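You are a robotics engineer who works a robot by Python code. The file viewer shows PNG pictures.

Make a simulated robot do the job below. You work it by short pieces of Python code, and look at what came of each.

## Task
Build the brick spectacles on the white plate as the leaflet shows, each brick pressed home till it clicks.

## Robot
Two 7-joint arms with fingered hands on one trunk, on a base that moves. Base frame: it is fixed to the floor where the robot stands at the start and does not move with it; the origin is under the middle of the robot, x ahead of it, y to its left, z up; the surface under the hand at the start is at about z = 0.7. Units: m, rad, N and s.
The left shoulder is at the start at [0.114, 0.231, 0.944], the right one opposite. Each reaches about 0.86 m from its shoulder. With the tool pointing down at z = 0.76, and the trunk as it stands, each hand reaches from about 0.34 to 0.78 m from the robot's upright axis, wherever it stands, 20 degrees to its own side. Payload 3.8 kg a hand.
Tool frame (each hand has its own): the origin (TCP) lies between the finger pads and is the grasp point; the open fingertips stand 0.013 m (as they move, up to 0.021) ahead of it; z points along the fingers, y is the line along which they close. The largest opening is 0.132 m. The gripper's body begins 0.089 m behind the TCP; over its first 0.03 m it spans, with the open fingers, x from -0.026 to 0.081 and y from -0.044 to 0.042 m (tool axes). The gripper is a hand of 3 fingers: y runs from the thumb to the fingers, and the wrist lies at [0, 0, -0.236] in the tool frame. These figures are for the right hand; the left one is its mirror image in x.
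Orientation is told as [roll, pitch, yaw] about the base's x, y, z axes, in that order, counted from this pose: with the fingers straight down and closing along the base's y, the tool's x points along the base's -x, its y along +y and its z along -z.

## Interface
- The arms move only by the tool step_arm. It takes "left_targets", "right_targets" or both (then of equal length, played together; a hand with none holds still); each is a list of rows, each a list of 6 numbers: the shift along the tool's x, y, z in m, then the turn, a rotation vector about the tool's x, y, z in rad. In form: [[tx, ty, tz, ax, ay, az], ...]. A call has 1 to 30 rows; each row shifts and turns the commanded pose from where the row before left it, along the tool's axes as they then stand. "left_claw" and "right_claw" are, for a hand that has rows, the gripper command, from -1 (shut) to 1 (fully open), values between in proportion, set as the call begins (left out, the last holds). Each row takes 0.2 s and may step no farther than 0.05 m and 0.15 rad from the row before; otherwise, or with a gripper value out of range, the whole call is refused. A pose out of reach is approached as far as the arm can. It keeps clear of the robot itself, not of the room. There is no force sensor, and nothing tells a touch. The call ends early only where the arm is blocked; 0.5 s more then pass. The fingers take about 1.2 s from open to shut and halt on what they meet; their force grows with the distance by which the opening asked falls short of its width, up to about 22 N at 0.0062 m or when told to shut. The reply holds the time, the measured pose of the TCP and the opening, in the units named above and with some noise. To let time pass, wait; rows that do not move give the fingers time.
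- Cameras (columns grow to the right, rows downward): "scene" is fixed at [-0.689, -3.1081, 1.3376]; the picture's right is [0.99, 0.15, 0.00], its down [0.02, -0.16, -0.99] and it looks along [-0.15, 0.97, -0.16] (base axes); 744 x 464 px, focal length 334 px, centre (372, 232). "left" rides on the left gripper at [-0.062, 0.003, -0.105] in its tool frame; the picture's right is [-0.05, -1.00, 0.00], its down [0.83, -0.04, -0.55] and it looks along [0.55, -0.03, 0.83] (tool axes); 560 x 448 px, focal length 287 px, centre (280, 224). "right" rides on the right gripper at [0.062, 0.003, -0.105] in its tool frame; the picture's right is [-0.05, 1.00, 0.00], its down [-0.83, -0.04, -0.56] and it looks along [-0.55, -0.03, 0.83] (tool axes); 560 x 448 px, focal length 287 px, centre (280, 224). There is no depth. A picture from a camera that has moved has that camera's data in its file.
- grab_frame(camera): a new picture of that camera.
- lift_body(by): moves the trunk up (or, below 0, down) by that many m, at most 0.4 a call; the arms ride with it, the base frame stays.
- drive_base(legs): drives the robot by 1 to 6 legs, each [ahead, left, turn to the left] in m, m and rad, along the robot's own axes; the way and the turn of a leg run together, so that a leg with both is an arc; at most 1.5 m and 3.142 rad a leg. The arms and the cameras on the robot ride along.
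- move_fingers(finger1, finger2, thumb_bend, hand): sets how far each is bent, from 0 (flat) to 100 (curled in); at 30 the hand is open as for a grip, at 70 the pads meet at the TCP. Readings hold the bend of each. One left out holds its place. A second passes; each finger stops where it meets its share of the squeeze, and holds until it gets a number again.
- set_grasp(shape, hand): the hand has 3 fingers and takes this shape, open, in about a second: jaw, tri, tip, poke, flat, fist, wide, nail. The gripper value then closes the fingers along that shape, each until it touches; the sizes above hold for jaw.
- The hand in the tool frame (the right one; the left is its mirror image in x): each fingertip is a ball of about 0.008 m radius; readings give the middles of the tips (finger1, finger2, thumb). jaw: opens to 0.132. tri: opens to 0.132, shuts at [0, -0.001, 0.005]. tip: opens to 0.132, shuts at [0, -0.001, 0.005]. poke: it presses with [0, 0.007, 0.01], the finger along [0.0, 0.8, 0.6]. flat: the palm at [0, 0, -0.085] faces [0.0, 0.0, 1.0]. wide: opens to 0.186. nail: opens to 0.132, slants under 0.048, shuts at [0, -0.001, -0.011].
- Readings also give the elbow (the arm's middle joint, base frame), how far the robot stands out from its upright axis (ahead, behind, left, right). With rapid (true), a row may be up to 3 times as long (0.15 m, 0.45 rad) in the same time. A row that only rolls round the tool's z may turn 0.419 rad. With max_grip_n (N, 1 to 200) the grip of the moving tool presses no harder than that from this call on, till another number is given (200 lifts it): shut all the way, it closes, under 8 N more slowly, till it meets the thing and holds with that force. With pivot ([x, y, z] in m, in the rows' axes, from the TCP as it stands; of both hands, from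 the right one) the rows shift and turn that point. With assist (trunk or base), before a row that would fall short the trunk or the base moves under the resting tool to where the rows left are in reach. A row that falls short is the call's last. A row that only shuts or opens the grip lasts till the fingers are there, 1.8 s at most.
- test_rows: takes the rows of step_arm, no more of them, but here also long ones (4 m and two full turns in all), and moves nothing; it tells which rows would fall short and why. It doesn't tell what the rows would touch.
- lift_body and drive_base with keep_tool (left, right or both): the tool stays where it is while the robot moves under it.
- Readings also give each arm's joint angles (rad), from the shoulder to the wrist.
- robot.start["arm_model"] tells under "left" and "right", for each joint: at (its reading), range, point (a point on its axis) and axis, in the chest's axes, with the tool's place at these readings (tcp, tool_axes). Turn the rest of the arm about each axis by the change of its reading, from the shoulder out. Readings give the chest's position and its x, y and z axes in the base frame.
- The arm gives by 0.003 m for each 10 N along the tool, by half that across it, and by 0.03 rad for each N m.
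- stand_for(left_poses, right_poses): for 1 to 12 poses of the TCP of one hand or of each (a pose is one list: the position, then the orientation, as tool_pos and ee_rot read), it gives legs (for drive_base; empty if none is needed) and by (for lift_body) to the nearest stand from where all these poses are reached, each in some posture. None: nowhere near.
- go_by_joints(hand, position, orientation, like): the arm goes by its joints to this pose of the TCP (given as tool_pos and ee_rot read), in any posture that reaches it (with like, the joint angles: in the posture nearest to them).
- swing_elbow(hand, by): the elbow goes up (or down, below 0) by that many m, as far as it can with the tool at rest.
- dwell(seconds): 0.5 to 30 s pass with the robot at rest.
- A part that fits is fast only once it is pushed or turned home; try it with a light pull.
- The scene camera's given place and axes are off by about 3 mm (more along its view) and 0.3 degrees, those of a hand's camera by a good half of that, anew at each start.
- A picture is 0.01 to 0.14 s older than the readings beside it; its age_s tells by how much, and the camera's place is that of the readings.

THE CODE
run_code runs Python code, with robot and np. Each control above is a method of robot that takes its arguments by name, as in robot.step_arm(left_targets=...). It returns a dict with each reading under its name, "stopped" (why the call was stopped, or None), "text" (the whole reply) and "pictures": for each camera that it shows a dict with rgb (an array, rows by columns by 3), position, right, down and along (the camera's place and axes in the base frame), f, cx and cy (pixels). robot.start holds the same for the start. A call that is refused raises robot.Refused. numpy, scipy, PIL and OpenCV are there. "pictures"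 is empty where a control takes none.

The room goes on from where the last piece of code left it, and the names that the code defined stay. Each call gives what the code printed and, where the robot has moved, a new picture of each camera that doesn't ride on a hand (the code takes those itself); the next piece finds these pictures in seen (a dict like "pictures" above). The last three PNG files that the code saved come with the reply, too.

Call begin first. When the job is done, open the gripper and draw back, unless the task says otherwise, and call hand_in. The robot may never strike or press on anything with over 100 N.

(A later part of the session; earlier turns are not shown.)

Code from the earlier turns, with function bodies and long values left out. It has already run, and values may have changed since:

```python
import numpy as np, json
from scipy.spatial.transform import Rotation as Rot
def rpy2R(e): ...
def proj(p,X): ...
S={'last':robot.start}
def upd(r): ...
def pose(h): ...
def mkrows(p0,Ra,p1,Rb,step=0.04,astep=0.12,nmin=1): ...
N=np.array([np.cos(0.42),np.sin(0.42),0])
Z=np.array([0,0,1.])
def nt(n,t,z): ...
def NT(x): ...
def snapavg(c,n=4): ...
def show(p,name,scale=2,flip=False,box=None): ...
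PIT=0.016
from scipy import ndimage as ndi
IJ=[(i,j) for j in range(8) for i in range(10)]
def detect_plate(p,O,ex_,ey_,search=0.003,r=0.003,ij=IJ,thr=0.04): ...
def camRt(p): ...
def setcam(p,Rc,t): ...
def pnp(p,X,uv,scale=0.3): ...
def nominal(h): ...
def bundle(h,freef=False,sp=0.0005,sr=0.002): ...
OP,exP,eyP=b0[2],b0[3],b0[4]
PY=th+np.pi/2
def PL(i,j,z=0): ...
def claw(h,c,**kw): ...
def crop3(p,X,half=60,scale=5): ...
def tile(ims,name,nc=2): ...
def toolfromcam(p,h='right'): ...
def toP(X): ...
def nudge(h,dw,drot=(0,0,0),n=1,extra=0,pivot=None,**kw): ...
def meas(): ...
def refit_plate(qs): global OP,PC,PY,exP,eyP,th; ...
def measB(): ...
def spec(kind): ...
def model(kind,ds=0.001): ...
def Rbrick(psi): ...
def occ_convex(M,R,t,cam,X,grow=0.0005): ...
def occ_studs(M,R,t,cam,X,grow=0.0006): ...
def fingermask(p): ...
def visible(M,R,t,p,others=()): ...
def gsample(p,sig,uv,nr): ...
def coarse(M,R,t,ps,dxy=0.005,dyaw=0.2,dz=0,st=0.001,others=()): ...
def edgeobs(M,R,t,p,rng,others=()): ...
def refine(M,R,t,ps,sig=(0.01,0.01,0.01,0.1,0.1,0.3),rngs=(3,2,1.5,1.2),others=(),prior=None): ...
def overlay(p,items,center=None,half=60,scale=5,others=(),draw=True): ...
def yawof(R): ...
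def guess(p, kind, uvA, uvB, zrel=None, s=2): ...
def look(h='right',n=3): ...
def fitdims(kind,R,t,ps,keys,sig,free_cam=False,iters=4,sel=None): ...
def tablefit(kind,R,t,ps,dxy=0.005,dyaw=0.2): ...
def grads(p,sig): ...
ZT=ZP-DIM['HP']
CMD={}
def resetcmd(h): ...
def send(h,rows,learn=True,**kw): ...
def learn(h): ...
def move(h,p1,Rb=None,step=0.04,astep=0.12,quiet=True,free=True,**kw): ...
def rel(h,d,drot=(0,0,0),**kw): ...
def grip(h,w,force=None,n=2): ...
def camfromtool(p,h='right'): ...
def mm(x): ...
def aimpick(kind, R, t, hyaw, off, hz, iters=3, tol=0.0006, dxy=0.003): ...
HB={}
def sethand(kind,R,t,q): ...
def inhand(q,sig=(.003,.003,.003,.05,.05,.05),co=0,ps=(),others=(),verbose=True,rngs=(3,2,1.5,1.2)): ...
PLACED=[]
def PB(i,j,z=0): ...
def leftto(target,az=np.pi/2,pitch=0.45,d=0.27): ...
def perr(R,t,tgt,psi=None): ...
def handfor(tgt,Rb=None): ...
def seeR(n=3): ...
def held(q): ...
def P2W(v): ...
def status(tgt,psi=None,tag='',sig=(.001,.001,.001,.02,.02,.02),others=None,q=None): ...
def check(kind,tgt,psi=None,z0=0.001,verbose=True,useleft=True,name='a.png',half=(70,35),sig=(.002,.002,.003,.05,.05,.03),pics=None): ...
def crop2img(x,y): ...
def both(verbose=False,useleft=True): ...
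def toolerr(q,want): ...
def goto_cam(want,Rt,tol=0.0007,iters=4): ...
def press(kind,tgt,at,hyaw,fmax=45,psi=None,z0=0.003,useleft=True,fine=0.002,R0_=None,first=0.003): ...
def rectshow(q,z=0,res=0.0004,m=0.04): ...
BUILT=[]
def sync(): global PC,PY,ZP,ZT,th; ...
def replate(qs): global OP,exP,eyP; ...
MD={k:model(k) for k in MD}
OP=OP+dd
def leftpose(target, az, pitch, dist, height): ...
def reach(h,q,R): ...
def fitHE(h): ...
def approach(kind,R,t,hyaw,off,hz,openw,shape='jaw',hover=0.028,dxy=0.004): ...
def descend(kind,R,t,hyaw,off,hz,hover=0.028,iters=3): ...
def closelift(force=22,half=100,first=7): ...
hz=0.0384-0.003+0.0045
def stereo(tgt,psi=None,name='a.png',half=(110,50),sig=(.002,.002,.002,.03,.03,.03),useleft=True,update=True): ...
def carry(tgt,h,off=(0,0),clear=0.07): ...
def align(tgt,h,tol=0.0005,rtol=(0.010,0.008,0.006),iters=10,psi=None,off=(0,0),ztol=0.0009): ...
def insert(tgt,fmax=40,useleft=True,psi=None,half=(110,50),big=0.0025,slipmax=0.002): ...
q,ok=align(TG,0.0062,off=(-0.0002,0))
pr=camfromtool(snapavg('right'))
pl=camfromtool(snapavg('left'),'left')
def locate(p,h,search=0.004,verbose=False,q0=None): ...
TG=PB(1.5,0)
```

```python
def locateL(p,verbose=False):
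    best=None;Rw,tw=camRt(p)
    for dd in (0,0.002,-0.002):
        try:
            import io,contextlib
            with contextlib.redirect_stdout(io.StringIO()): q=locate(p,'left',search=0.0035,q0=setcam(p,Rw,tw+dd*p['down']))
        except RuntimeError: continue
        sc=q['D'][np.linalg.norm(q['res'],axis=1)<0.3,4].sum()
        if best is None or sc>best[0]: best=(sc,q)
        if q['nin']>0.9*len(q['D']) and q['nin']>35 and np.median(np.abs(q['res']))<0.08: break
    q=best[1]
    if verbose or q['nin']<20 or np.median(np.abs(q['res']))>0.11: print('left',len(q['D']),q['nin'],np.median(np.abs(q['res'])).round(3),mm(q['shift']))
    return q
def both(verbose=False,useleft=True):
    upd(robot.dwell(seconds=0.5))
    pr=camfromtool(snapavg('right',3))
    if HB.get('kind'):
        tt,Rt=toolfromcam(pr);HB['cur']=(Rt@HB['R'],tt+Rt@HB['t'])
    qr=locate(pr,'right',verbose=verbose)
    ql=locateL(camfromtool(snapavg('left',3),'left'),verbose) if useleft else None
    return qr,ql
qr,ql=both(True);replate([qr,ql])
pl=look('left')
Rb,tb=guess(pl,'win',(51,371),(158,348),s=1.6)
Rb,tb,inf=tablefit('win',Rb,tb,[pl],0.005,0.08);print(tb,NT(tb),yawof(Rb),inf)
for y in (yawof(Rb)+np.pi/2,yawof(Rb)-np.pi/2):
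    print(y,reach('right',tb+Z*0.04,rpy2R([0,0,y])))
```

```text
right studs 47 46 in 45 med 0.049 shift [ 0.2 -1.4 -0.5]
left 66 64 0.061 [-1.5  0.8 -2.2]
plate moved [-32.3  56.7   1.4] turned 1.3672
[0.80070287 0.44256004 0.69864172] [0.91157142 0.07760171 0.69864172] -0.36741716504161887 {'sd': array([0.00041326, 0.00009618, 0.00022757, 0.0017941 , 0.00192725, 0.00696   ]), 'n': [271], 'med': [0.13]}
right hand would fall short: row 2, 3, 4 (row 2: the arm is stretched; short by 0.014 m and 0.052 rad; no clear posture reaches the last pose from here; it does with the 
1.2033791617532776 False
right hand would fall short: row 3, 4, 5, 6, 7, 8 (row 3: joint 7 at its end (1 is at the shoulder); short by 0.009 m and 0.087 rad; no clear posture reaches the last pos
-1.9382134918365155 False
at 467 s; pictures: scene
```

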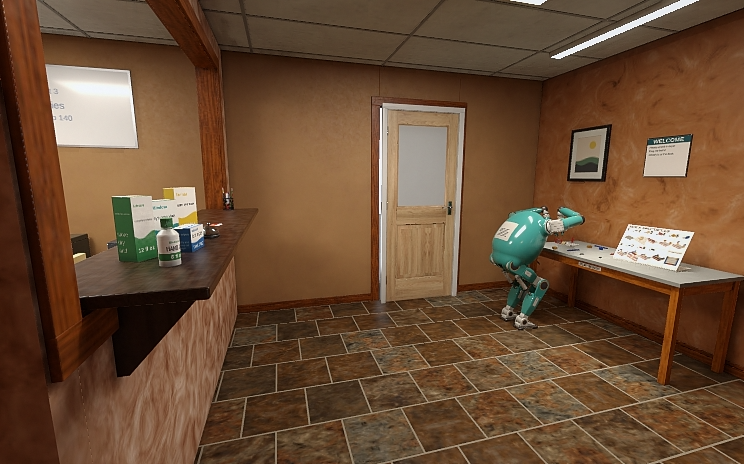

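```python
Rz=Rot.from_euler('z',-1.3672).as_matrix();exP=Rz@exP;eyP=Rz@eyP;OP=OP-(-0.0323*exP+0.0567*eyP);sync()
qr=seeR();replate([qr]);print(PY,OP)
hy=yawof(Rb)+np.pi/2
def ps6(p,y): return [float(x) for x in list(p)+[0,0,y]]
poses=[ps6(tb+Z*0.04,hy),ps6(tb+Z*0.11,hy),ps6(PB(7.5,0,0.04),PY+np.pi/2),ps6(PB(0.5,6.5,0.018),PY),ps6(PB(8.5,6.5,0.018),PY)]
print(robot.stand_for(right_poses=poses)['text'])
print(S['last']['text'])
```

```text
plate moved [-1.2  0.9  0.6] turned -0.0023
0.5890756956957977 [0.60754773 0.33721217 0.70868742]
legs: [[0.075, -0.075, 0.0], [0.0, 0.0, 1.047]]
by: 0.0
t: 467.1
left_tool_pos: [0.5828, 0.42, 0.806]
left_ee_rot: [-0.002, 0.448, 2.173]
left_width: 0.1854
left_shape: wide
left_bend: [2.0, 2.0, 0.0]
left_fingertips: [[-0.0112, 0.1013, -0.0137], [0.0122, 0.1017, -0.0135], [-0.0002, -0.101, -0.0153]]
left_joint angles: [1.541, 1.487, -0.557, 1.861, -1.237, 1.485, 0.97]
left_elbow: [0.2479, 0.5737, 0.9326]
right_tool_pos: [0.62, 0.3154, 0.7959]
right_ee_rot: [0.001, 0.003, 2.159]
right_width: 0.059
right_shape: jaw
right_bend: [52.0, 52.0, 52.0]
right_fingertips: [[0.0122, 0.0379, 0.0062], [-0.012, 0.0375, 0.0047], [0.0, -0.0387, 0.0039]]
right_joint angles: [2.302, 0.358, -1.159, 1.21, 1.588, -1.77, -1.936]
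right_elbow: [0.6595, 0.0233, 0.9755]
trunk travel left (down, up): [-0.229, 0.252]
robot x, y, heading: [0.2042, -0.0111, 0.435]
stands out: [0.638, 0.3, 0.583, 0.305]
chest position: [0.2637, 0.0181, 0.936]
chest axes: [[0.7303, 0.3364, -0.5946], [-0.4184, 0.9083, 0.0], [0.54, 0.2488, 0.804]]
at 467 s; pictures: scene
```

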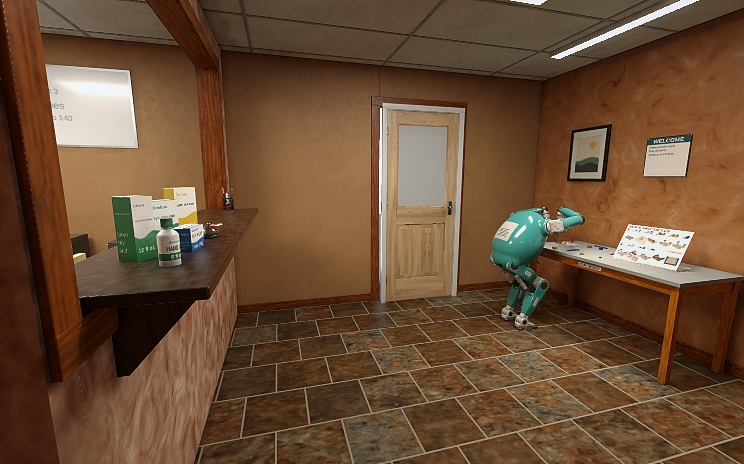

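```python
rel('left',Z*0.09);move('right',nt(0.70,-0.12,0.84),rpy2R([0,0,1.2]))
def drive(legs):
    r=upd(robot.drive_base(legs=legs));print(r['robot x, y, heading'],r['stopped'],NT(np.array([*r['robot x, y, heading'][:2],0])).round(3))
    upd(robot.dwell(seconds=0.5))
    for h in('left','right'): resetcmd(h)
drive([[0.0,0.15,0.12]])
print(reach('right',tb+Z*0.04,rpy2R([0,0,hy])),reach('right',tb+Z*0.11,rpy2R([0,0,hy])))
```

```text
[0.1324, 0.1179, 0.551] None [0.169 0.054 0.   ]
right hand would fall short: row 3 (row 3: the arm is stretched; short by 0.024 m and 0.017 rad; no clear posture reaches the last pose from here; it does with the base 0
right hand would fall short: row 3 (row 3: the arm is stretched; short by 0.03 m and 0.017 rad; no clear posture reaches the last pose from here; it does with the base 0.
False False
at 473 s; pictures: scene
```

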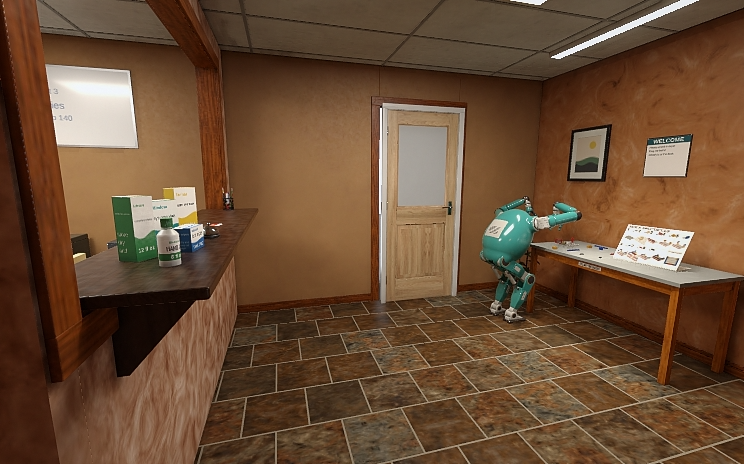

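```python
drive([[0.045,0.0,0.08]])
ok=reach('right',tb+Z*0.04,rpy2R([0,0,hy])) and reach('right',tb+Z*0.11+0.008*N,rpy2R([0,0,hy]));print(ok)
if ok:
    Rb,tb,q=approach('win',Rb,tb,np.pi/2,(0,0),hz,0.036,dxy=0.007)
    overlay(q,[(MD['win'],Rb,tb)],half=120,scale=3).save('a.png')
```

```text
[0.1287, 0.1226, 0.551] stopped in leg 1: the robot was blocked (the scanner: something stands in the base's way); the commanded pose is now the measured one [0.168 0.059 0.   ]
right hand would fall short: row 3 (row 3: the arm is stretched; short by 0.02 m and 0.017 rad; no clear posture reaches the last pose from here; it does with the base 0.
False
at 476 s; pictures: scene
```

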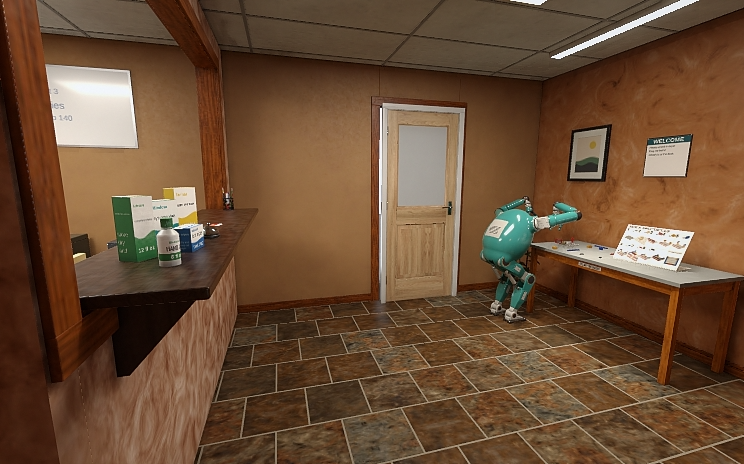

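```python
print(NT(pose('left')[0]),NT(np.array(S['last']['left_elbow'])))
drive([[0.0,0.0,0.3]])
print(NT(pose('left')[0]),NT(np.array(S['last']['left_elbow'])))
ok=reach('right',tb+Z*0.04,rpy2R([0,0,hy])) and reach('right',tb+Z*0.11+0.008*N,rpy2R([0,0,hy]));print(ok)
if ok:
    Rb,tb,q=approach('win',Rb,tb,np.pi/2,(0,0),hz,0.036,dxy=0.007)
    overlay(q,[(MD['win'],Rb,tb)],half=120,scale=3).save('a.png')
```

```text
[0.6623582 0.3580336 0.8931   ] [0.4099979  0.58922964 0.9603    ]
[0.1343, 0.1231, 0.855] None [0.173 0.058 0.   ]
[0.5485516  0.49165238 0.8943    ] [0.23914202 0.63311175 0.9572    ]
True
brick [0.7976 0.4433 0.6985] -0.375 [273] [0.28] err tool axes [ 1.8  3.4 -0.1] yaw -0.008 tilt [-1.  0.]
brick [0.797  0.4437 0.6982] -0.373 [272] [0.25] err tool axes [ 0.3  0.3 -0.7] yaw 0.003 tilt [-1. -1.]
at 485 s; pictures: scene, a.png
```

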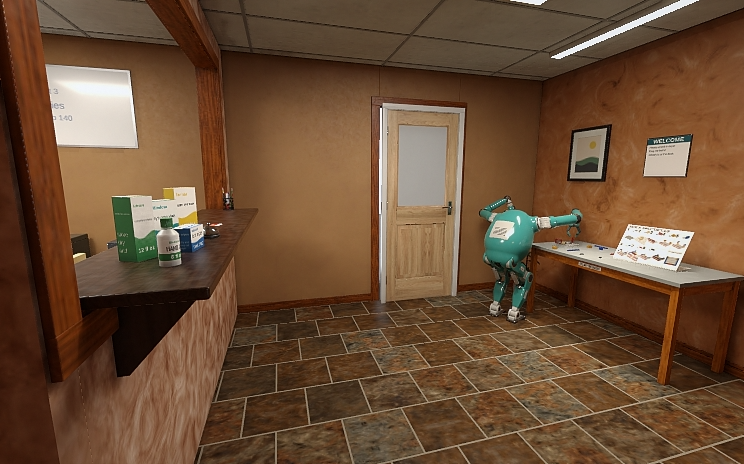

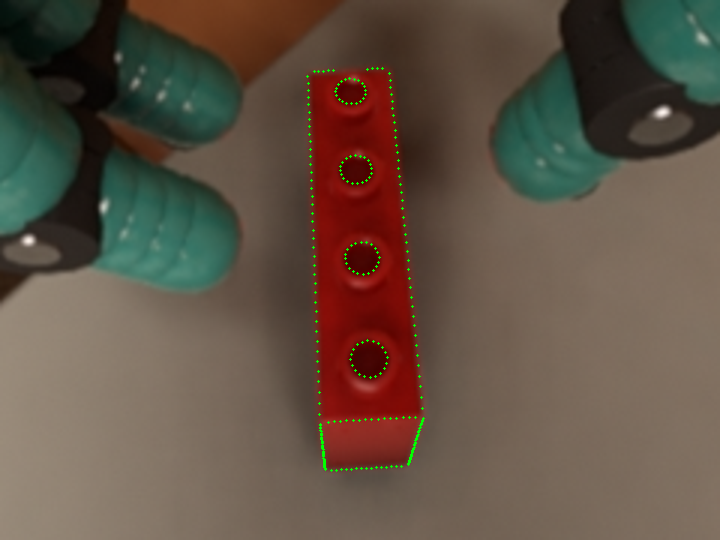

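```python
hz=0.0384-0.002+0.0045
Rb,tb,q=descend('win',Rb,tb,np.pi/2,(0,0),hz,hover=0.027)
closelift(15,half=120)
rel('right',Z*0.07,step=0.02)
move('right',CMD['right'][0]-0.1*N)
drive([[0,0,-0.40],[0.0,-0.15,0]])
```

```text
brick [0.7971 0.4441 0.6982] -0.373 [272] [0.3] err tool axes [0.3 0.4 0. ] yaw 0.003 tilt [-1. -1.]
before [ 0.3  0.4 40.9]
0.0121 [[0.012, 0.0115, 0.0045], [-0.0117, 0.0117, 0.0048], [0.0007, -0.0148, 0.002]]
in hand [-0.1 -2.3 40.4] tilt [17.2 28.5] yaw -1.565 [237] [0.18] sd [0.1  0.08 0.17 2.38 2.61 1.68]
in hand [ 0.1 -2.4 40.1] tilt [15.9 30.2] yaw -1.566 [237] [0.17] sd [0.1  0.09 0.18 2.52 2.51 1.69]
w 0.0121
[0.2023, -0.0114, 0.456] None [ 0.18  -0.093  0.   ]
at 498 s; pictures: scene, a.png
```

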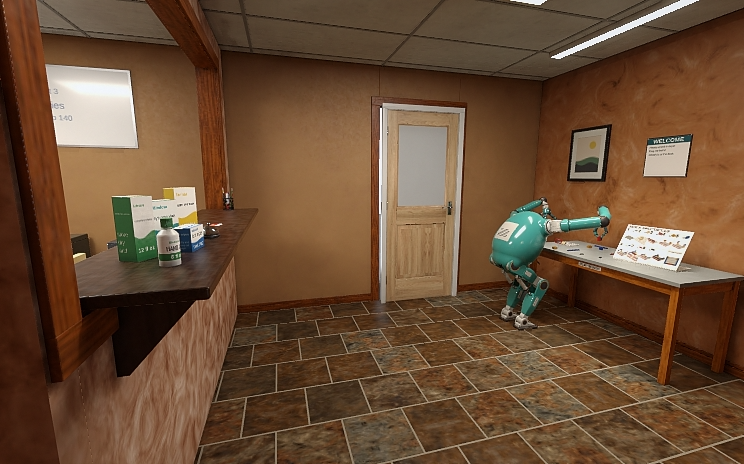

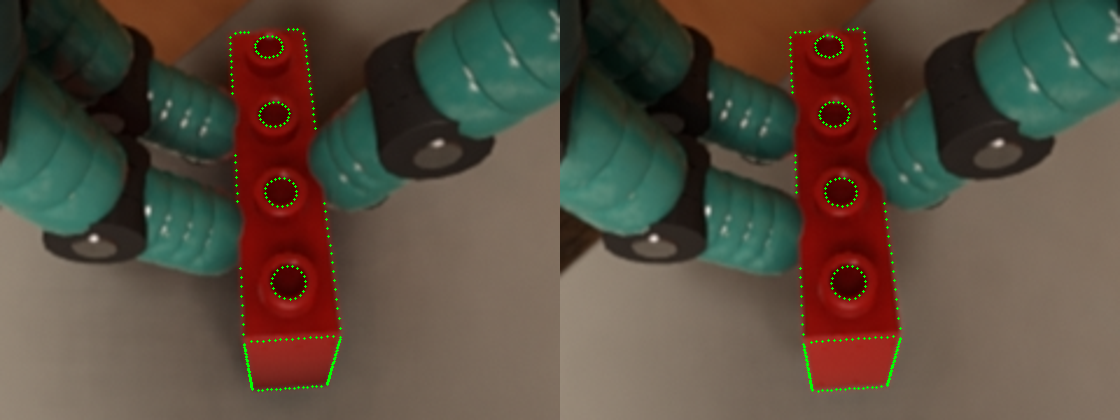

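```python
TG=PB(7.5,0)
carry(TG,0.05,off=(0.002,0))
pr=look();tt,Rt=toolfromcam(pr);HB['cur']=(Rt@HB['R'],tt+Rt@HB['t'])
qr=locate(pr,'right',search=0.0065,verbose=True);replate([qr])
TG=PB(7.5,0)
leftto(PB(5.5,1.5,0.015),az=2.0,pitch=0.3,d=0.31)
carry(TG,0.028,off=(0.002,0),clear=0.04)
qr,ql,R,t=stereo(TG,half=(110,60));rectshow(qr).save('b.png')
```

```text
right studs 43 39 in 37 med 0.039 shift [-0.1  0.9  0.3]
plate moved [ 0.8 -0.4 -0.3] turned -0.0
t 504.4 left [0.5451 0.3492 0.8328] [-0.005  0.295  2.583] w 0.1854 stopped None
in hand [-0.2 -2.4 40.8] tilt [ 8.1 12.5] yaw -1.568 [251, 269] [0.24, 0.24] sd [0.07 0.08 0.09 2.24 2.07 1.18]
err [ 0.7 -0.5 26.9] rot [-21.6  -4.8  -2.7] plate [-0.4 -0.8 -0.5]
at 506 s; pictures: scene, a.png, b.png
```

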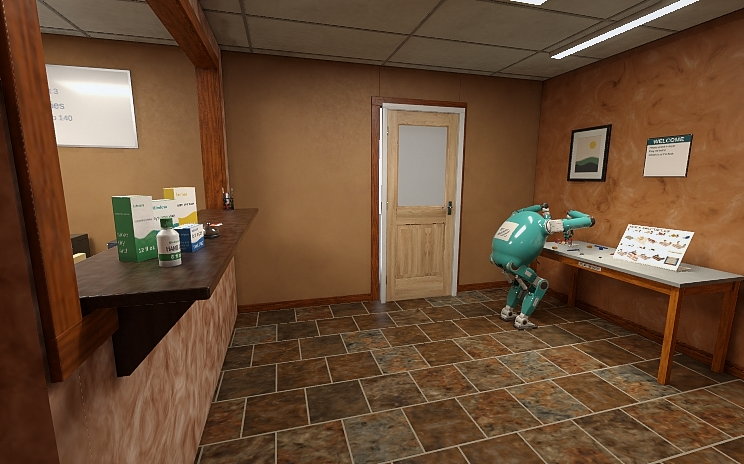

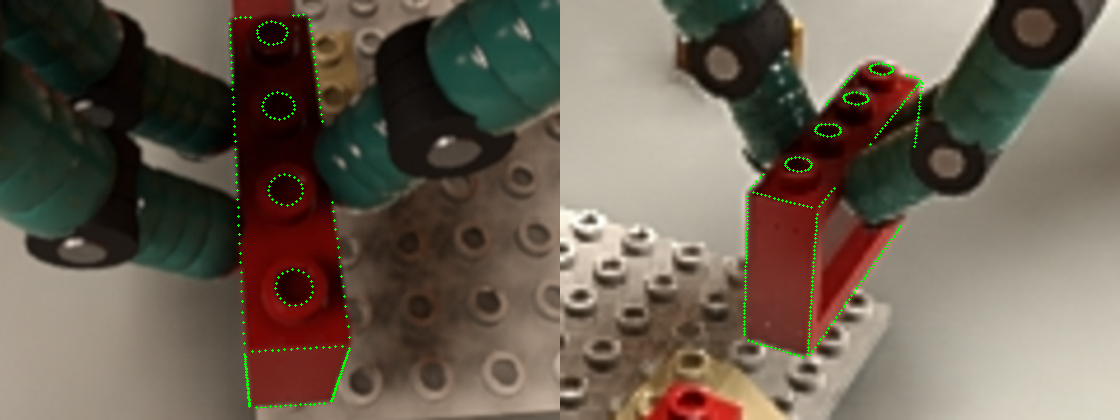

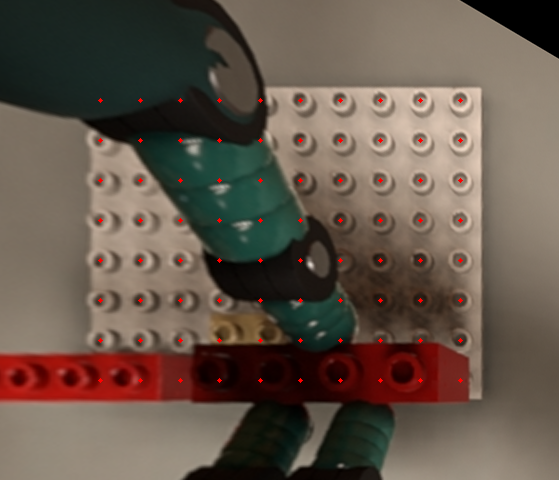

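```python
def insert(tgt,fmax=40,useleft=True,psi=None,half=(110,50),big=0.002,slipmax=0.0016,zstop=0.0004):
    M=MD[HB['kind']];q=seeR();free=(CMD['right'][0]-toolfromcam(q)[0])[2];F=0;R,t=held(q);zb=perr(R,t,tgt,psi)[0][2]
    for k in range(25):
        rel('right',-Z*(0.0015 if zb>0.0036 or F<5 else big),free=False,step=0.002)
        qr,ql=both(useleft=useleft);Rr,tr=held(qr);e0,_=perr(Rr,tr,tgt,psi)
        F=(free-(CMD['right'][0]-toolfromcam(qr)[0])[2])/0.0003
        R,t,inf=refine(M,Rr,tr,[qr,ql] if useleft else [qr],sig=(.001,.001,.001,.03,.03,.02),rngs=(4,2.5,1.5,1.2),others=PLACED)
        e,r=perr(R,t,tgt,psi);zb=e[2]
        print('F %.0f'%F,'hand',mm(e0),'brick',mm(e),mm(r).round(),inf['med'],'plate',mm(qr['shift']),'w',S['last']['right_width'])
        if F>8 and zb>0.0039: print('stuck on top');break
        if F>fmax-big/0.0006 or S['last']['stopped'] or np.linalg.norm(qr['shift'])>0.0045 or abs(e[2]-e0[2])>slipmax or (zb<zstop and F>10): break
    tile([overlay(q,[(M,R,t)],half=h,scale=280/h,others=PLACED) for q,h in zip([qr,ql] if useleft else [qr],half)],'a.png')
    rel('right',Z*max(0,(F-5)*0.0003),free=False,step=0.004)
    return e,r
def release(w,up=0.04):
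    grip('right',w,force=22,n=2);rel('right',Z*up,step=0.012,free=False);HB['kind']=None
q,ok=align(TG,0.024,off=(0.0012,0),tol=0.0007)
rel('right',-Z*0.0175,step=0.005,free=False)
stereo(TG,name=None)
q,ok=align(TG,0.0062,off=(0.0002,0))
if ok: e,r=insert(TG,fmax=22,half=(110,60))
```

```text
aligned 1 err [0.4 0.2 0.2] rot [-2.7 -4.8  5.5] studs 36 plate [-0.4  0.3  0.4]
in hand [-0.6 -2.6 41.2] tilt [12.9 12.5] yaw -1.561 [248, 250] [0.23, 0.25] sd [0.08 0.08 0.09 2.19 2.11 1.28]
err [0.6 0.8 5.8] rot [-3.8 -0.1 12.5] plate [-0.5 -0.1 -0. ]
aligned 1 err [ 0.1 -0.  -0.4] rot [-2.8 -1.  -3.3] studs 35 plate [-0.6  0.3  0.4]
F 1 hand [ 0.3 -0.   4.7] brick [ 0.6 -0.2  5.3] [ -2. -10.  -8.] [0.35, 0.24] plate [ 0.2 -0.8  0.3] w 0.0114
F 0 hand [-0.1  0.1  2.9] brick [-0.1  0.1  3.3] [ 4.  6. -6.] [0.3, 0.24] plate [-0.2 -1.  -0.3] w 0.0114
F 4 hand [-0.1  0.1  2.6] brick [-0.1  0.1  3.3] [ 2.  5. -5.] [0.31, 0.24] plate [-0.2 -0.9 -0.2] w 0.0114
F 8 hand [-0.2  0.1  2.1] brick [-0.1  0.1  3.1] [ 4. -2. -5.] [0.3, 0.24] plate [-0.3 -0.1 -0.6] w 0.0114
F 12 hand [-0.4  0.1  1.6] brick [-0.2  0.2  2.8] [ 5.  1. -6.] [0.29, 0.23] plate [ 0.  -0.3 -0. ] w 0.0117
F 15 hand [-0.8 -0.2  0.5] brick [-0.1  0.2  2.1] [ 16. -22.  -5.] [0.32, 0.23] plate [-0.7  0.6 -0.3] w 0.0117
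at 519 s; pictures: scene, a.png
```

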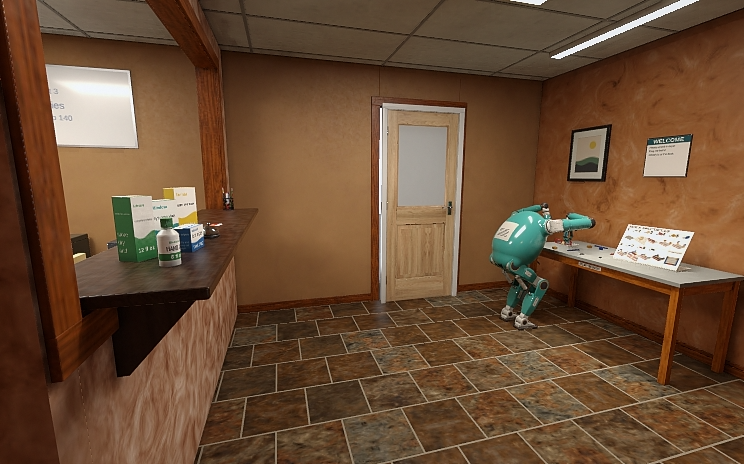

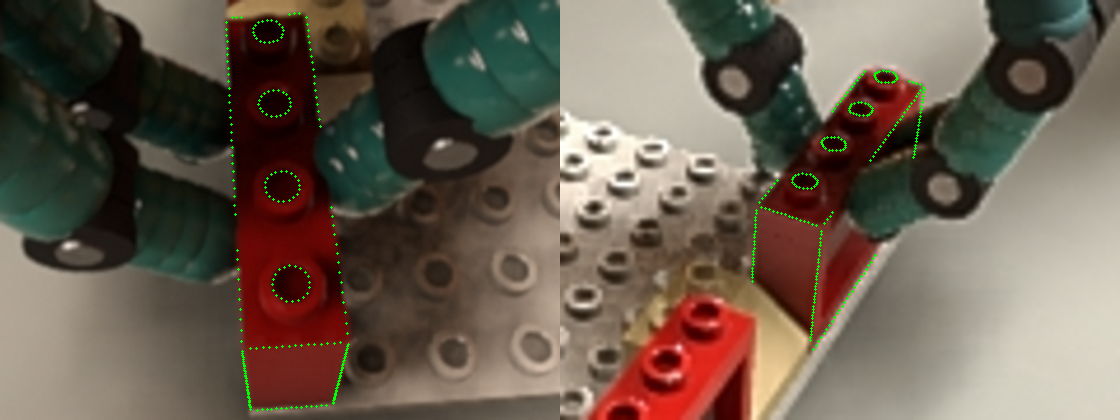

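```python
release(0.04,0.03)
grip('right',0,force=22)
ims=press('win',TG,(0,0.0005),np.pi/2,fmax=40,z0=0.002,fine=0.0025)
rel('right',Z*0.03);grip('right',0.06)
BUILT.append(('win',7.5,0,0));sync()
check('win',TG,z0=0,half=(110,60));
```

```text
at [-0.6  0.2 -0.3] 37
F 3 tool [-0.6  0.3  3.5] brick [-0.1  0.2  2.1] [  4. -24.  -2.] [162, 215] [0.3, 0.19] plate [-1.   0.5  0.1]
F 9 tool [-0.5 -0.2  2.9] brick [-0.1  0.2  2. ] [  5. -24.  -3.] [161, 215] [0.27, 0.21] plate [-1.2  0.4  0. ]
F 16 tool [-0.7  0.1  2.5] brick [-0.1  0.2  1.9] [ -8. -27.  -6.] [161, 209] [0.28, 0.22] plate [-1.2 -0.6 -0.4]
F 20 tool [-0.3 -0.2  1.2] brick [-0.2  0.2  0.7] [ -1. -16.  -6.] [163, 203] [0.26, 0.18] plate [-1.  -0.5  0.5]
F 27 tool [0.2 0.6 0.8] brick [-0.3  0.5  0.4] [-17.  -1.  -3.] [157, 200] [0.29, 0.21] plate [0.1 0.1 0.4]
F 35 tool [0.3 0.7 0.5] brick [-0.2  0.3  0.3] [-25.   1.  -1.] [110, 205] [0.26, 0.21] plate [0.1 0.3 0.5]
F 42 tool [0.3 0.6 0.4] brick [-0.2  0.4  0.3] [-19.   3.  -2.] [110, 209] [0.24, 0.2] plate [-0.   0.2  0.6]
R err [-0.3  0.4 -0. ] rot [-12.8   6.   -7.2] [271] [0.27] sd [0.1 0.1 0.3 3.5 3.8 2.4]
L err [ 1.4  1.2 -1.2] rot [-13.9   5.    4.5] [290] [0.15] sd [0.9 0.8 0.8 5.5 4.7 3.1]
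all err [-0.2  0.5  0.1] rot [-11.6   3.5  -3.7] [272, 295] [0.31, 0.22] sd [0.1 0.1 0.1 2.7 2.9 1.6]
at 543 s; pictures: scene, a.png
```

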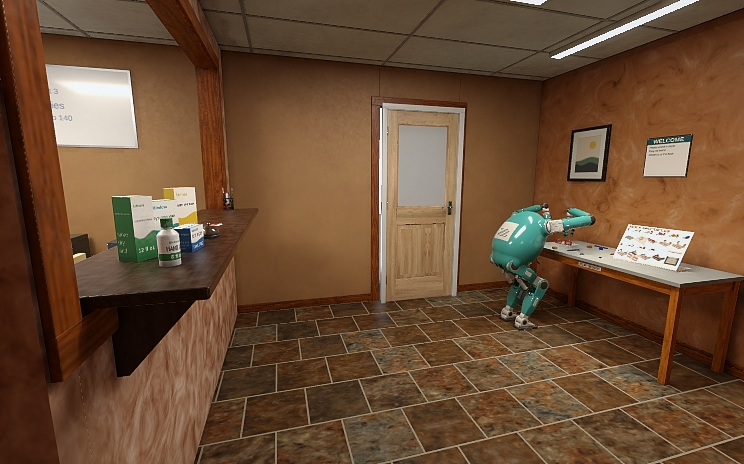

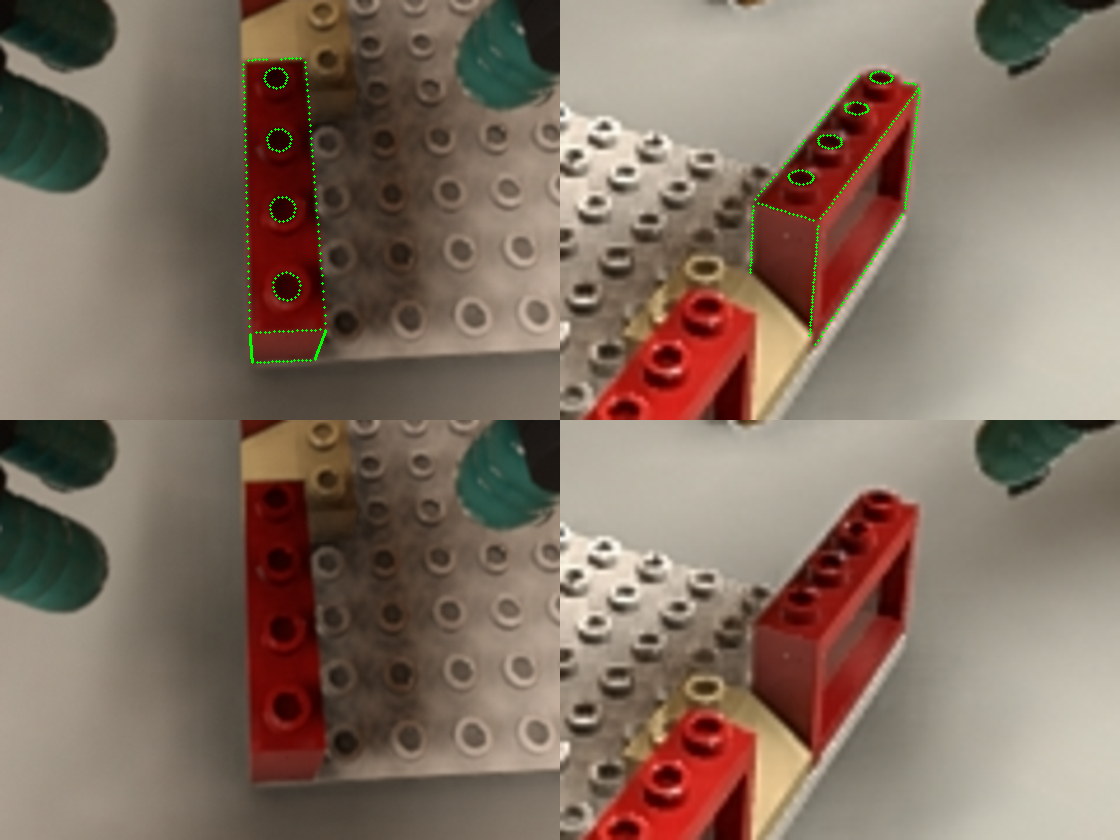

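```python
move('right',nt(0.72,-0.28,0.86),rpy2R([0,0,PY]))
def tipsP(q,R): return [toP(q+R@np.array([x,y,-0.005])).round() for x in(-.02,.02) for y in (-.11,.11)]
q,R=leftpose(PB(5,-0.5),2.75,0.55,0.165,0.1)
print(tipsP(q,R))
if reach('left',q+Z*0.05,R):
    move('left',q+Z*0.05,R);move('left',q,R,quiet=False)
    ql=locateL(look('left',6),True)
    overlay(ql,PLACED,center=PB(4.5,0,0.012),half=160,scale=3.6,draw=False).save('a.png')
```

```text
[array([-53., -35.,  26.]), array([ 150., -119.,   26.]), array([-40.,  -3.,  47.]), array([163., -87.,  47.])]
t 548.6 left [0.5871 0.2567 0.7421] [-0.001  0.547 -2.942] w 0.1854 stopped None
left 5 5 0.053 [ 5.  -0.  -4.8]
at 549 s; pictures: scene, a.png
```

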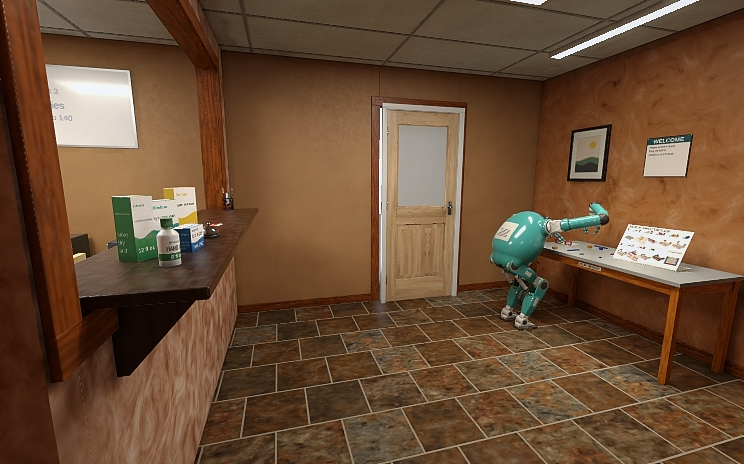

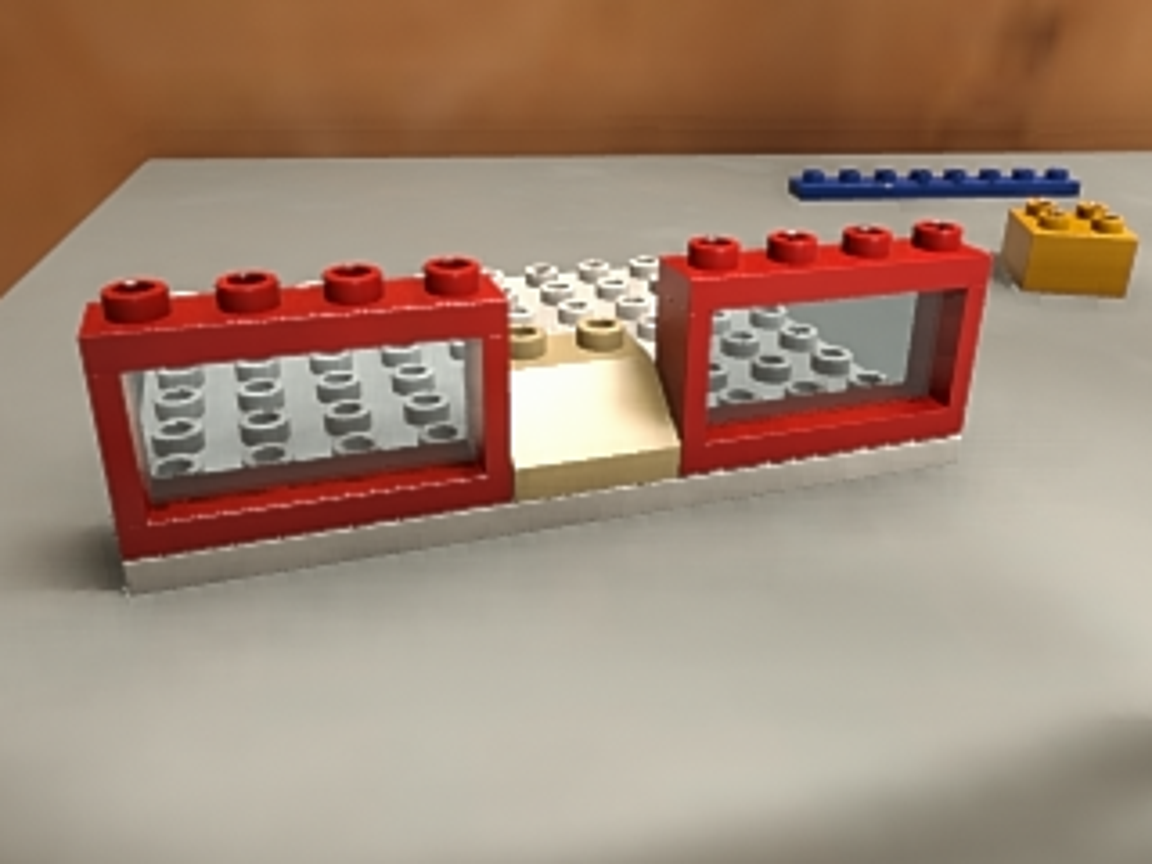

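```python
rel('left',Z*0.08)
leftto(PB(3.5,5,0.015),az=np.pi/2,pitch=0.3,d=0.31)
Rb=Rbrick(0.131);tb=np.array([0.8306,0.1655,ZT])
hz=0.0192
Rb,tb,q=approach('or',Rb,tb,np.pi/2,(0,0),hz,0.05)
Rb,tb,q=descend('or',Rb,tb,np.pi/2,(0,0),hz)
closelift(22,half=90)
```

```text
t 553.6 left [0.6178 0.4534 0.8342] [0.001 0.306 2.154] w 0.1854 stopped None
brick [0.8316 0.1658 0.6986] 0.123 [264] [0.2] err tool axes [-0.6 -0.1  0.9] yaw -0.01 tilt [-1. -2.]
brick [0.8312 0.1659 0.6986] 0.129 [259] [0.24] err tool axes [0.8 0.1 0.2] yaw -0.004 tilt [-1. -2.]
brick [0.8308 0.1656 0.6984] 0.128 [260] [0.24] err tool axes [-0.3  0.1  0.2] yaw -0.006 tilt [-1. -2.]
before [-0.3  0.1 19.4]
0.0271 [[0.0124, 0.0222, 0.0049], [-0.0127, 0.0219, 0.0052], [0.0005, -0.0209, 0.0041]]
in hand [-0.6  0.9 19. ] tilt [24.1  9.4] yaw -1.566 [227] [0.16] sd [0.11 0.1  0.16 3.31 5.97 3.49]
in hand [-0.6  0.9 18.9] tilt [30.2 11. ] yaw -1.568 [216] [0.17] sd [0.1  0.1  0.17 3.81 5.73 3.86]
w 0.0271
at 569 s; pictures: scene, a.png
```

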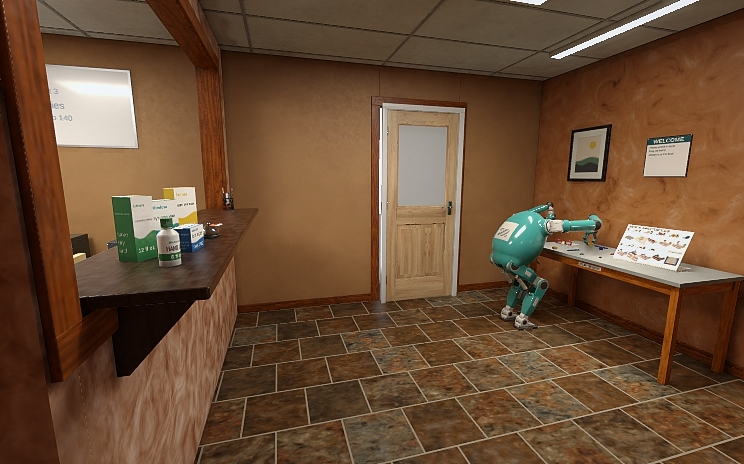

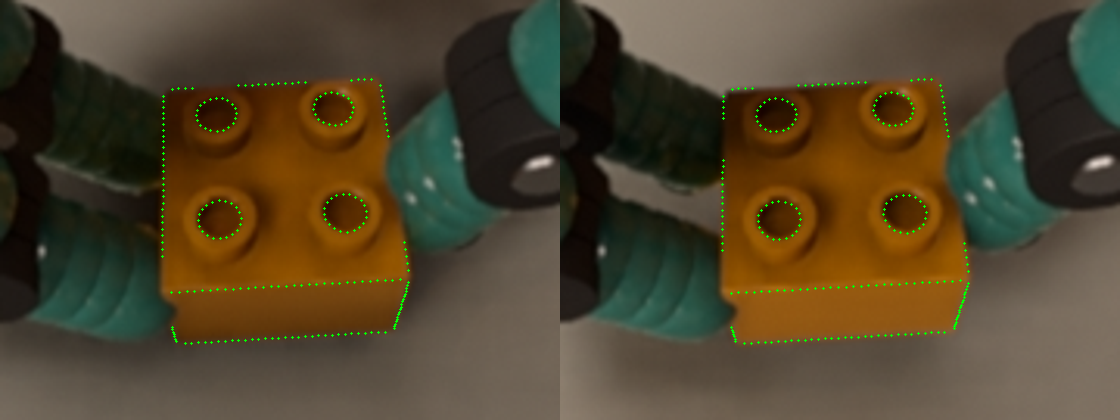

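```python
TG=PB(0.5,6.5)
carry(TG,0.014)
qr,ql,R,t=stereo(TG,half=(90,45),name='b.png')
q,ok=align(TG,0.0062)
qr,ql,R,t=stereo(TG,name=None)
q,ok=align(TG,0.0062)
if ok: e,r=insert(TG,fmax=36,half=(90,45),zstop=-1,slipmax=0.002)
```

```text
cmd off [ 0.0188 -0.0343 -0.0001]
cmd off [ 0.0158 -0.0301  0.0459]
in hand [-0.5  0.6 18.8] tilt [ 0.3 18.7] yaw -1.568 [208, 197] [0.33, 0.19] sd [0.07 0.08 0.06 3.97 4.07 3.22]
err [33.  -3.1 59.5] rot [  9.2 -21.6 -52.9] plate [-0.2 -0.5 -0.5]
NOT aligned 9 err [14.7 -5.5 15.8] rot [ 11.2 -11.7 -18. ] studs 24 plate [ 0.7  0.  -1. ]
in hand [-0.6  0.2 18.6] tilt [-2.8 10.3] yaw -1.569 [203, 192] [0.23, 0.16] sd [0.07 0.08 0.07 3.83 4.26 3.  ]
err [14.9 -5.1 22.1] rot [  3.9 -14.2 -18.8] plate [ 0.6 -0.2 -1. ]
NOT aligned 9 err [ 9.3 -5.3  4. ] rot [ 6.1 -5.9 -4.4] studs 24 plate [-0.2  0.3 -1.1]
at 594 s; pictures: scene, b.png
```

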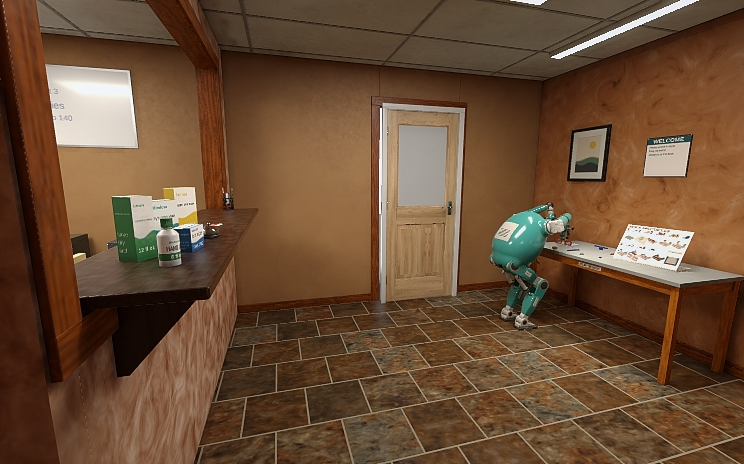

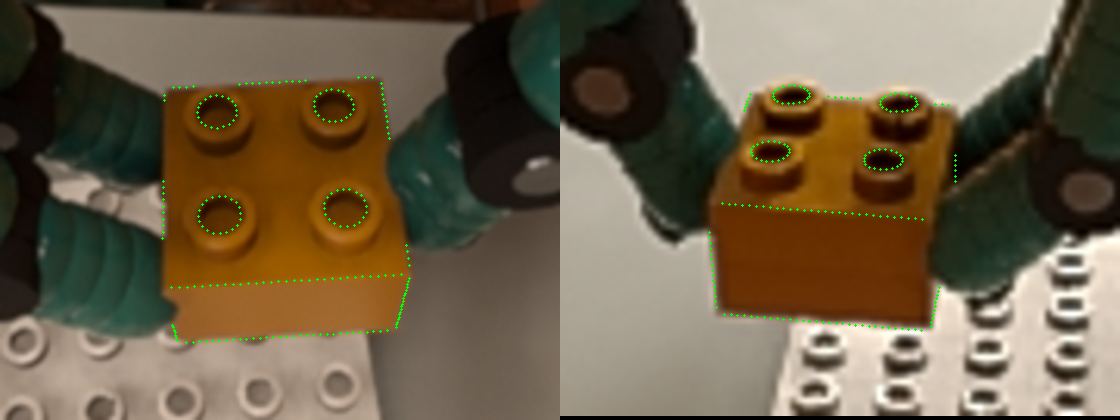

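```python
print(S['last']['text'][:900])
resetcmd('right')
r=move('right',CMD['right'][0]+P2W([0.03,-0.01,0.05]),quiet=False)
q,Rt=handfor(TG+Z*0.006)
print(robot.test_rows(right_targets=mkrows(*CMD['right'],q,Rt,0.1,0.3))['text'])
```

```text
t: 594.1
left_tool_pos: [0.6176, 0.4543, 0.8338]
left_ee_rot: [0.001, 0.306, 2.156]
left_width: 0.1854
left_shape: wide
left_bend: [2.0, 2.0, 0.0]
left_fingertips: [[-0.0121, 0.1029, -0.0128], [0.0119, 0.1035, -0.0127], [-0.0002, -0.101, -0.0153]]
left_joint angles: [1.789, 1.257, -0.604, 1.571, -1.414, 1.801, 0.913]
left_elbow: [0.3155, 0.5517, 0.9255]
right_tool_pos: [0.7004, 0.3761, 0.7347]
right_ee_rot: [-0.003, 0.001, 2.152]
right_width: 0.0268
right_shape: jaw
right_bend: [62.0, 62.0, 63.0]
right_fingertips: [[0.0116, 0.0218, 0.0049], [-0.0127, 0.0219, 0.0052], [0.0005, -0.0209, 0.0041]]
right_joint angles: [2.363, -0.016, -1.271, 0.216, 1.546, -1.623, -2.534]
right_elbow: [0.5617, 0.1123, 0.9538]
trunk travel left (down, up): [-0.226, 0.256]
robot x, y, heading: [0.196, -0.0144, 0.461]
stands out: [0.693, 0.301, 0.536, 0.316]
chest position: [0.2597, 0.0167, 0.9325]
chest axes: [[
t 595.0 right [0.7089 0.3447 0.7841] [-0.002  0.004  2.155] w 0.0268 stopped None
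right hand would fall short: row 1 (row 1: the arm is stretched; short by 0.022 m and 0.0 rad; the last pose is in reach with the trunk moved by -0.1 m; with assist the robot looks for a place from which the rows are in reach)
right fingertips at the last pose, as now bent (base frame): [[0.688, 0.365, 0.724], [0.675, 0.385, 0.724], [0.717, 0.398, 0.724]]
at 595 s; pictures: scene
```

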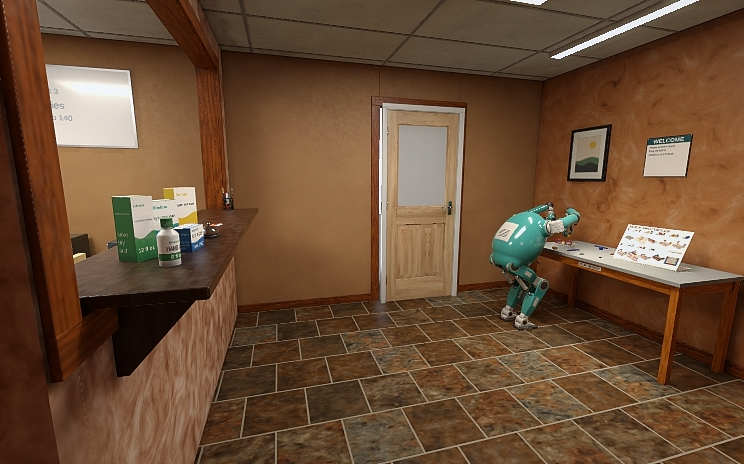

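```python
def send(h,rows,learn=True,**kw):
    r=upd(robot.step_arm(**{h+'_targets':[[float(x) for x in w] for w in rows]},**kw))
    p,R=CMD[h]
    for w in rows: p=p+R@np.array(w[:3]);R=R@Rot.from_rotvec(w[3:]).as_matrix()
    CMD[h]=(p,R)
    if r['stopped'] or 'short' in r['text']:
        resetcmd(h);print([l for l in r['text'].split('\n') if 'short' in l or 'stop' in l],r['stopped']);raise RuntimeError('arm stopped or fell short')
    return r
rel('left',Z*0.06);move('right',nt(0.70,-0.16,0.82))
drive([[0,0.05,0.3]])
leftto(PB(3.5,5,0.015),az=np.pi/2,pitch=0.3,d=0.31)
q,Rt=handfor(TG+Z*0.006);print(reach('right',q,Rt))
carry(TG,0.03)
pr=look();tt,Rt=toolfromcam(pr);HB['cur']=(Rt@HB['R'],tt+Rt@HB['t'])
qr=locate(pr,'right',search=0.0065,verbose=True);replate([qr]);TG=PB(0.5,6.5)
carry(TG,0.012,clear=0.02)
qr,ql,R,t=stereo(TG,half=(90,45),name='b.png');print(S['last']['right_joint angles'])
```

```text
[0.17, 0.029, 0.759] None [ 0.167 -0.043  0.   ]
t 604.8 left [0.6147 0.4548 0.8323] [0.001 0.3   2.158] w 0.1854 stopped None
True
right studs 27 27 in 26 med 0.05 shift [ 0.9  0.3 -0.5]
plate moved [-0.6 -0.7  0.5] turned -0.0032
in hand [-0.8  0.1 18.3] tilt [8.7 7.6] yaw -1.575 [220, 196] [0.39, 0.2] sd [0.08 0.08 0.07 4.2  4.4  3.14]
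err [-0.2 -0.1 11.5] rot [-12.2   3.2  -5.1] plate [-0.6 -0.6  0.4]
[2.14, 0.841, -1.251, 1.271, 1.602, -1.653, -2.058]
at 610 s; pictures: scene, b.png
```

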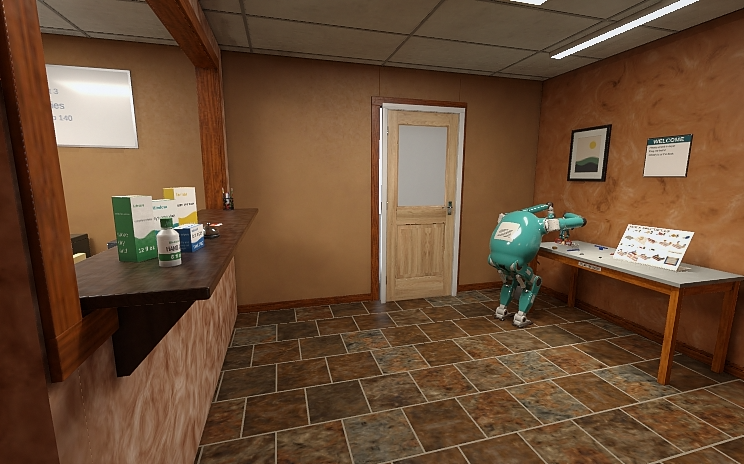

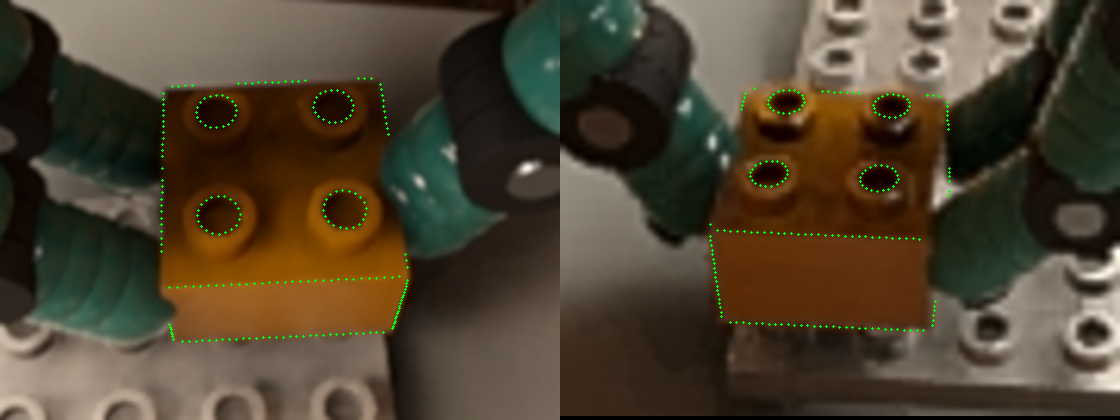

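```python
q,ok=align(TG,0.0062)
qr,ql,R,t=stereo(TG,name=None)
q,ok=align(TG,0.0062)
if ok: e,r=insert(TG,fmax=34,half=(90,45),zstop=-1,slipmax=0.002)
```

```text
aligned 4 err [ 0.4  0.2 -0.2] rot [ 7.1 -0.2 -5.7] studs 22 plate [-0.3 -0.2 -0. ]
in hand [-0.8  0.1 18.6] tilt [0.2 6.7] yaw -1.574 [215, 195] [0.32, 0.15] sd [0.08 0.08 0.07 4.1  4.43 3.14]
err [0.5 0.2 5.5] rot [  5.3 -10.1  -4.8] plate [-0.4 -0.  -0. ]
aligned 1 err [ 0.2  0.1 -0.7] rot [ 1.6  0.3 -4.9] studs 22 plate [-0.7  0.3 -0.1]
F 1 hand [0.2 0.  4.4] brick [-0.   0.1  4.3] [ 3. 18. -7.] [0.27, 0.21] plate [-0.8  0.6  0.5] w 0.0268
F 4 hand [0.1 0.2 3.7] brick [-0.1  0.2  3.6] [ 3. 20. -4.] [0.22, 0.17] plate [-1.6  0.1  0.7] w 0.0268
F 7 hand [-0.   0.2  3.3] brick [-0.1  0.2  3.4] [ 4. 17. -4.] [0.22, 0.19] plate [-1.6  0.1  0.6] w 0.0268
F 12 hand [0.  0.2 2.7] brick [-0.1  0.2  3.1] [ 7. 18. -2.] [0.22, 0.23] plate [-1.1  1.5  0.3] w 0.0271
F 18 hand [0.  0.2 2.3] brick [-0.1  0.1  2.9] [10. 21. -2.] [0.18, 0.25] plate [-1.   1.6  0.2] w 0.0271
F 23 hand [-0.2  0.2  2.1] brick [-0.1  0.2  2.8] [17. 10. -3.] [0.23, 0.3] plate [-1.1 -0.4  0.5] w 0.027
F 26 hand [-0.2  0.3  0.9] brick [-0.2  0.2  1.6] [14. 12. -4.] [0.2, 0.25] plate [-0.9  0.1  0.3] w 0.027
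F 31 hand [-0.2  0.3  0.5] brick [-0.3  0.2  1.2] [10. 12. -4.] [0.18, 0.22] plate [-0.8  0.2  0.3] w 0.0271
at 627 s; pictures: scene, a.png
```

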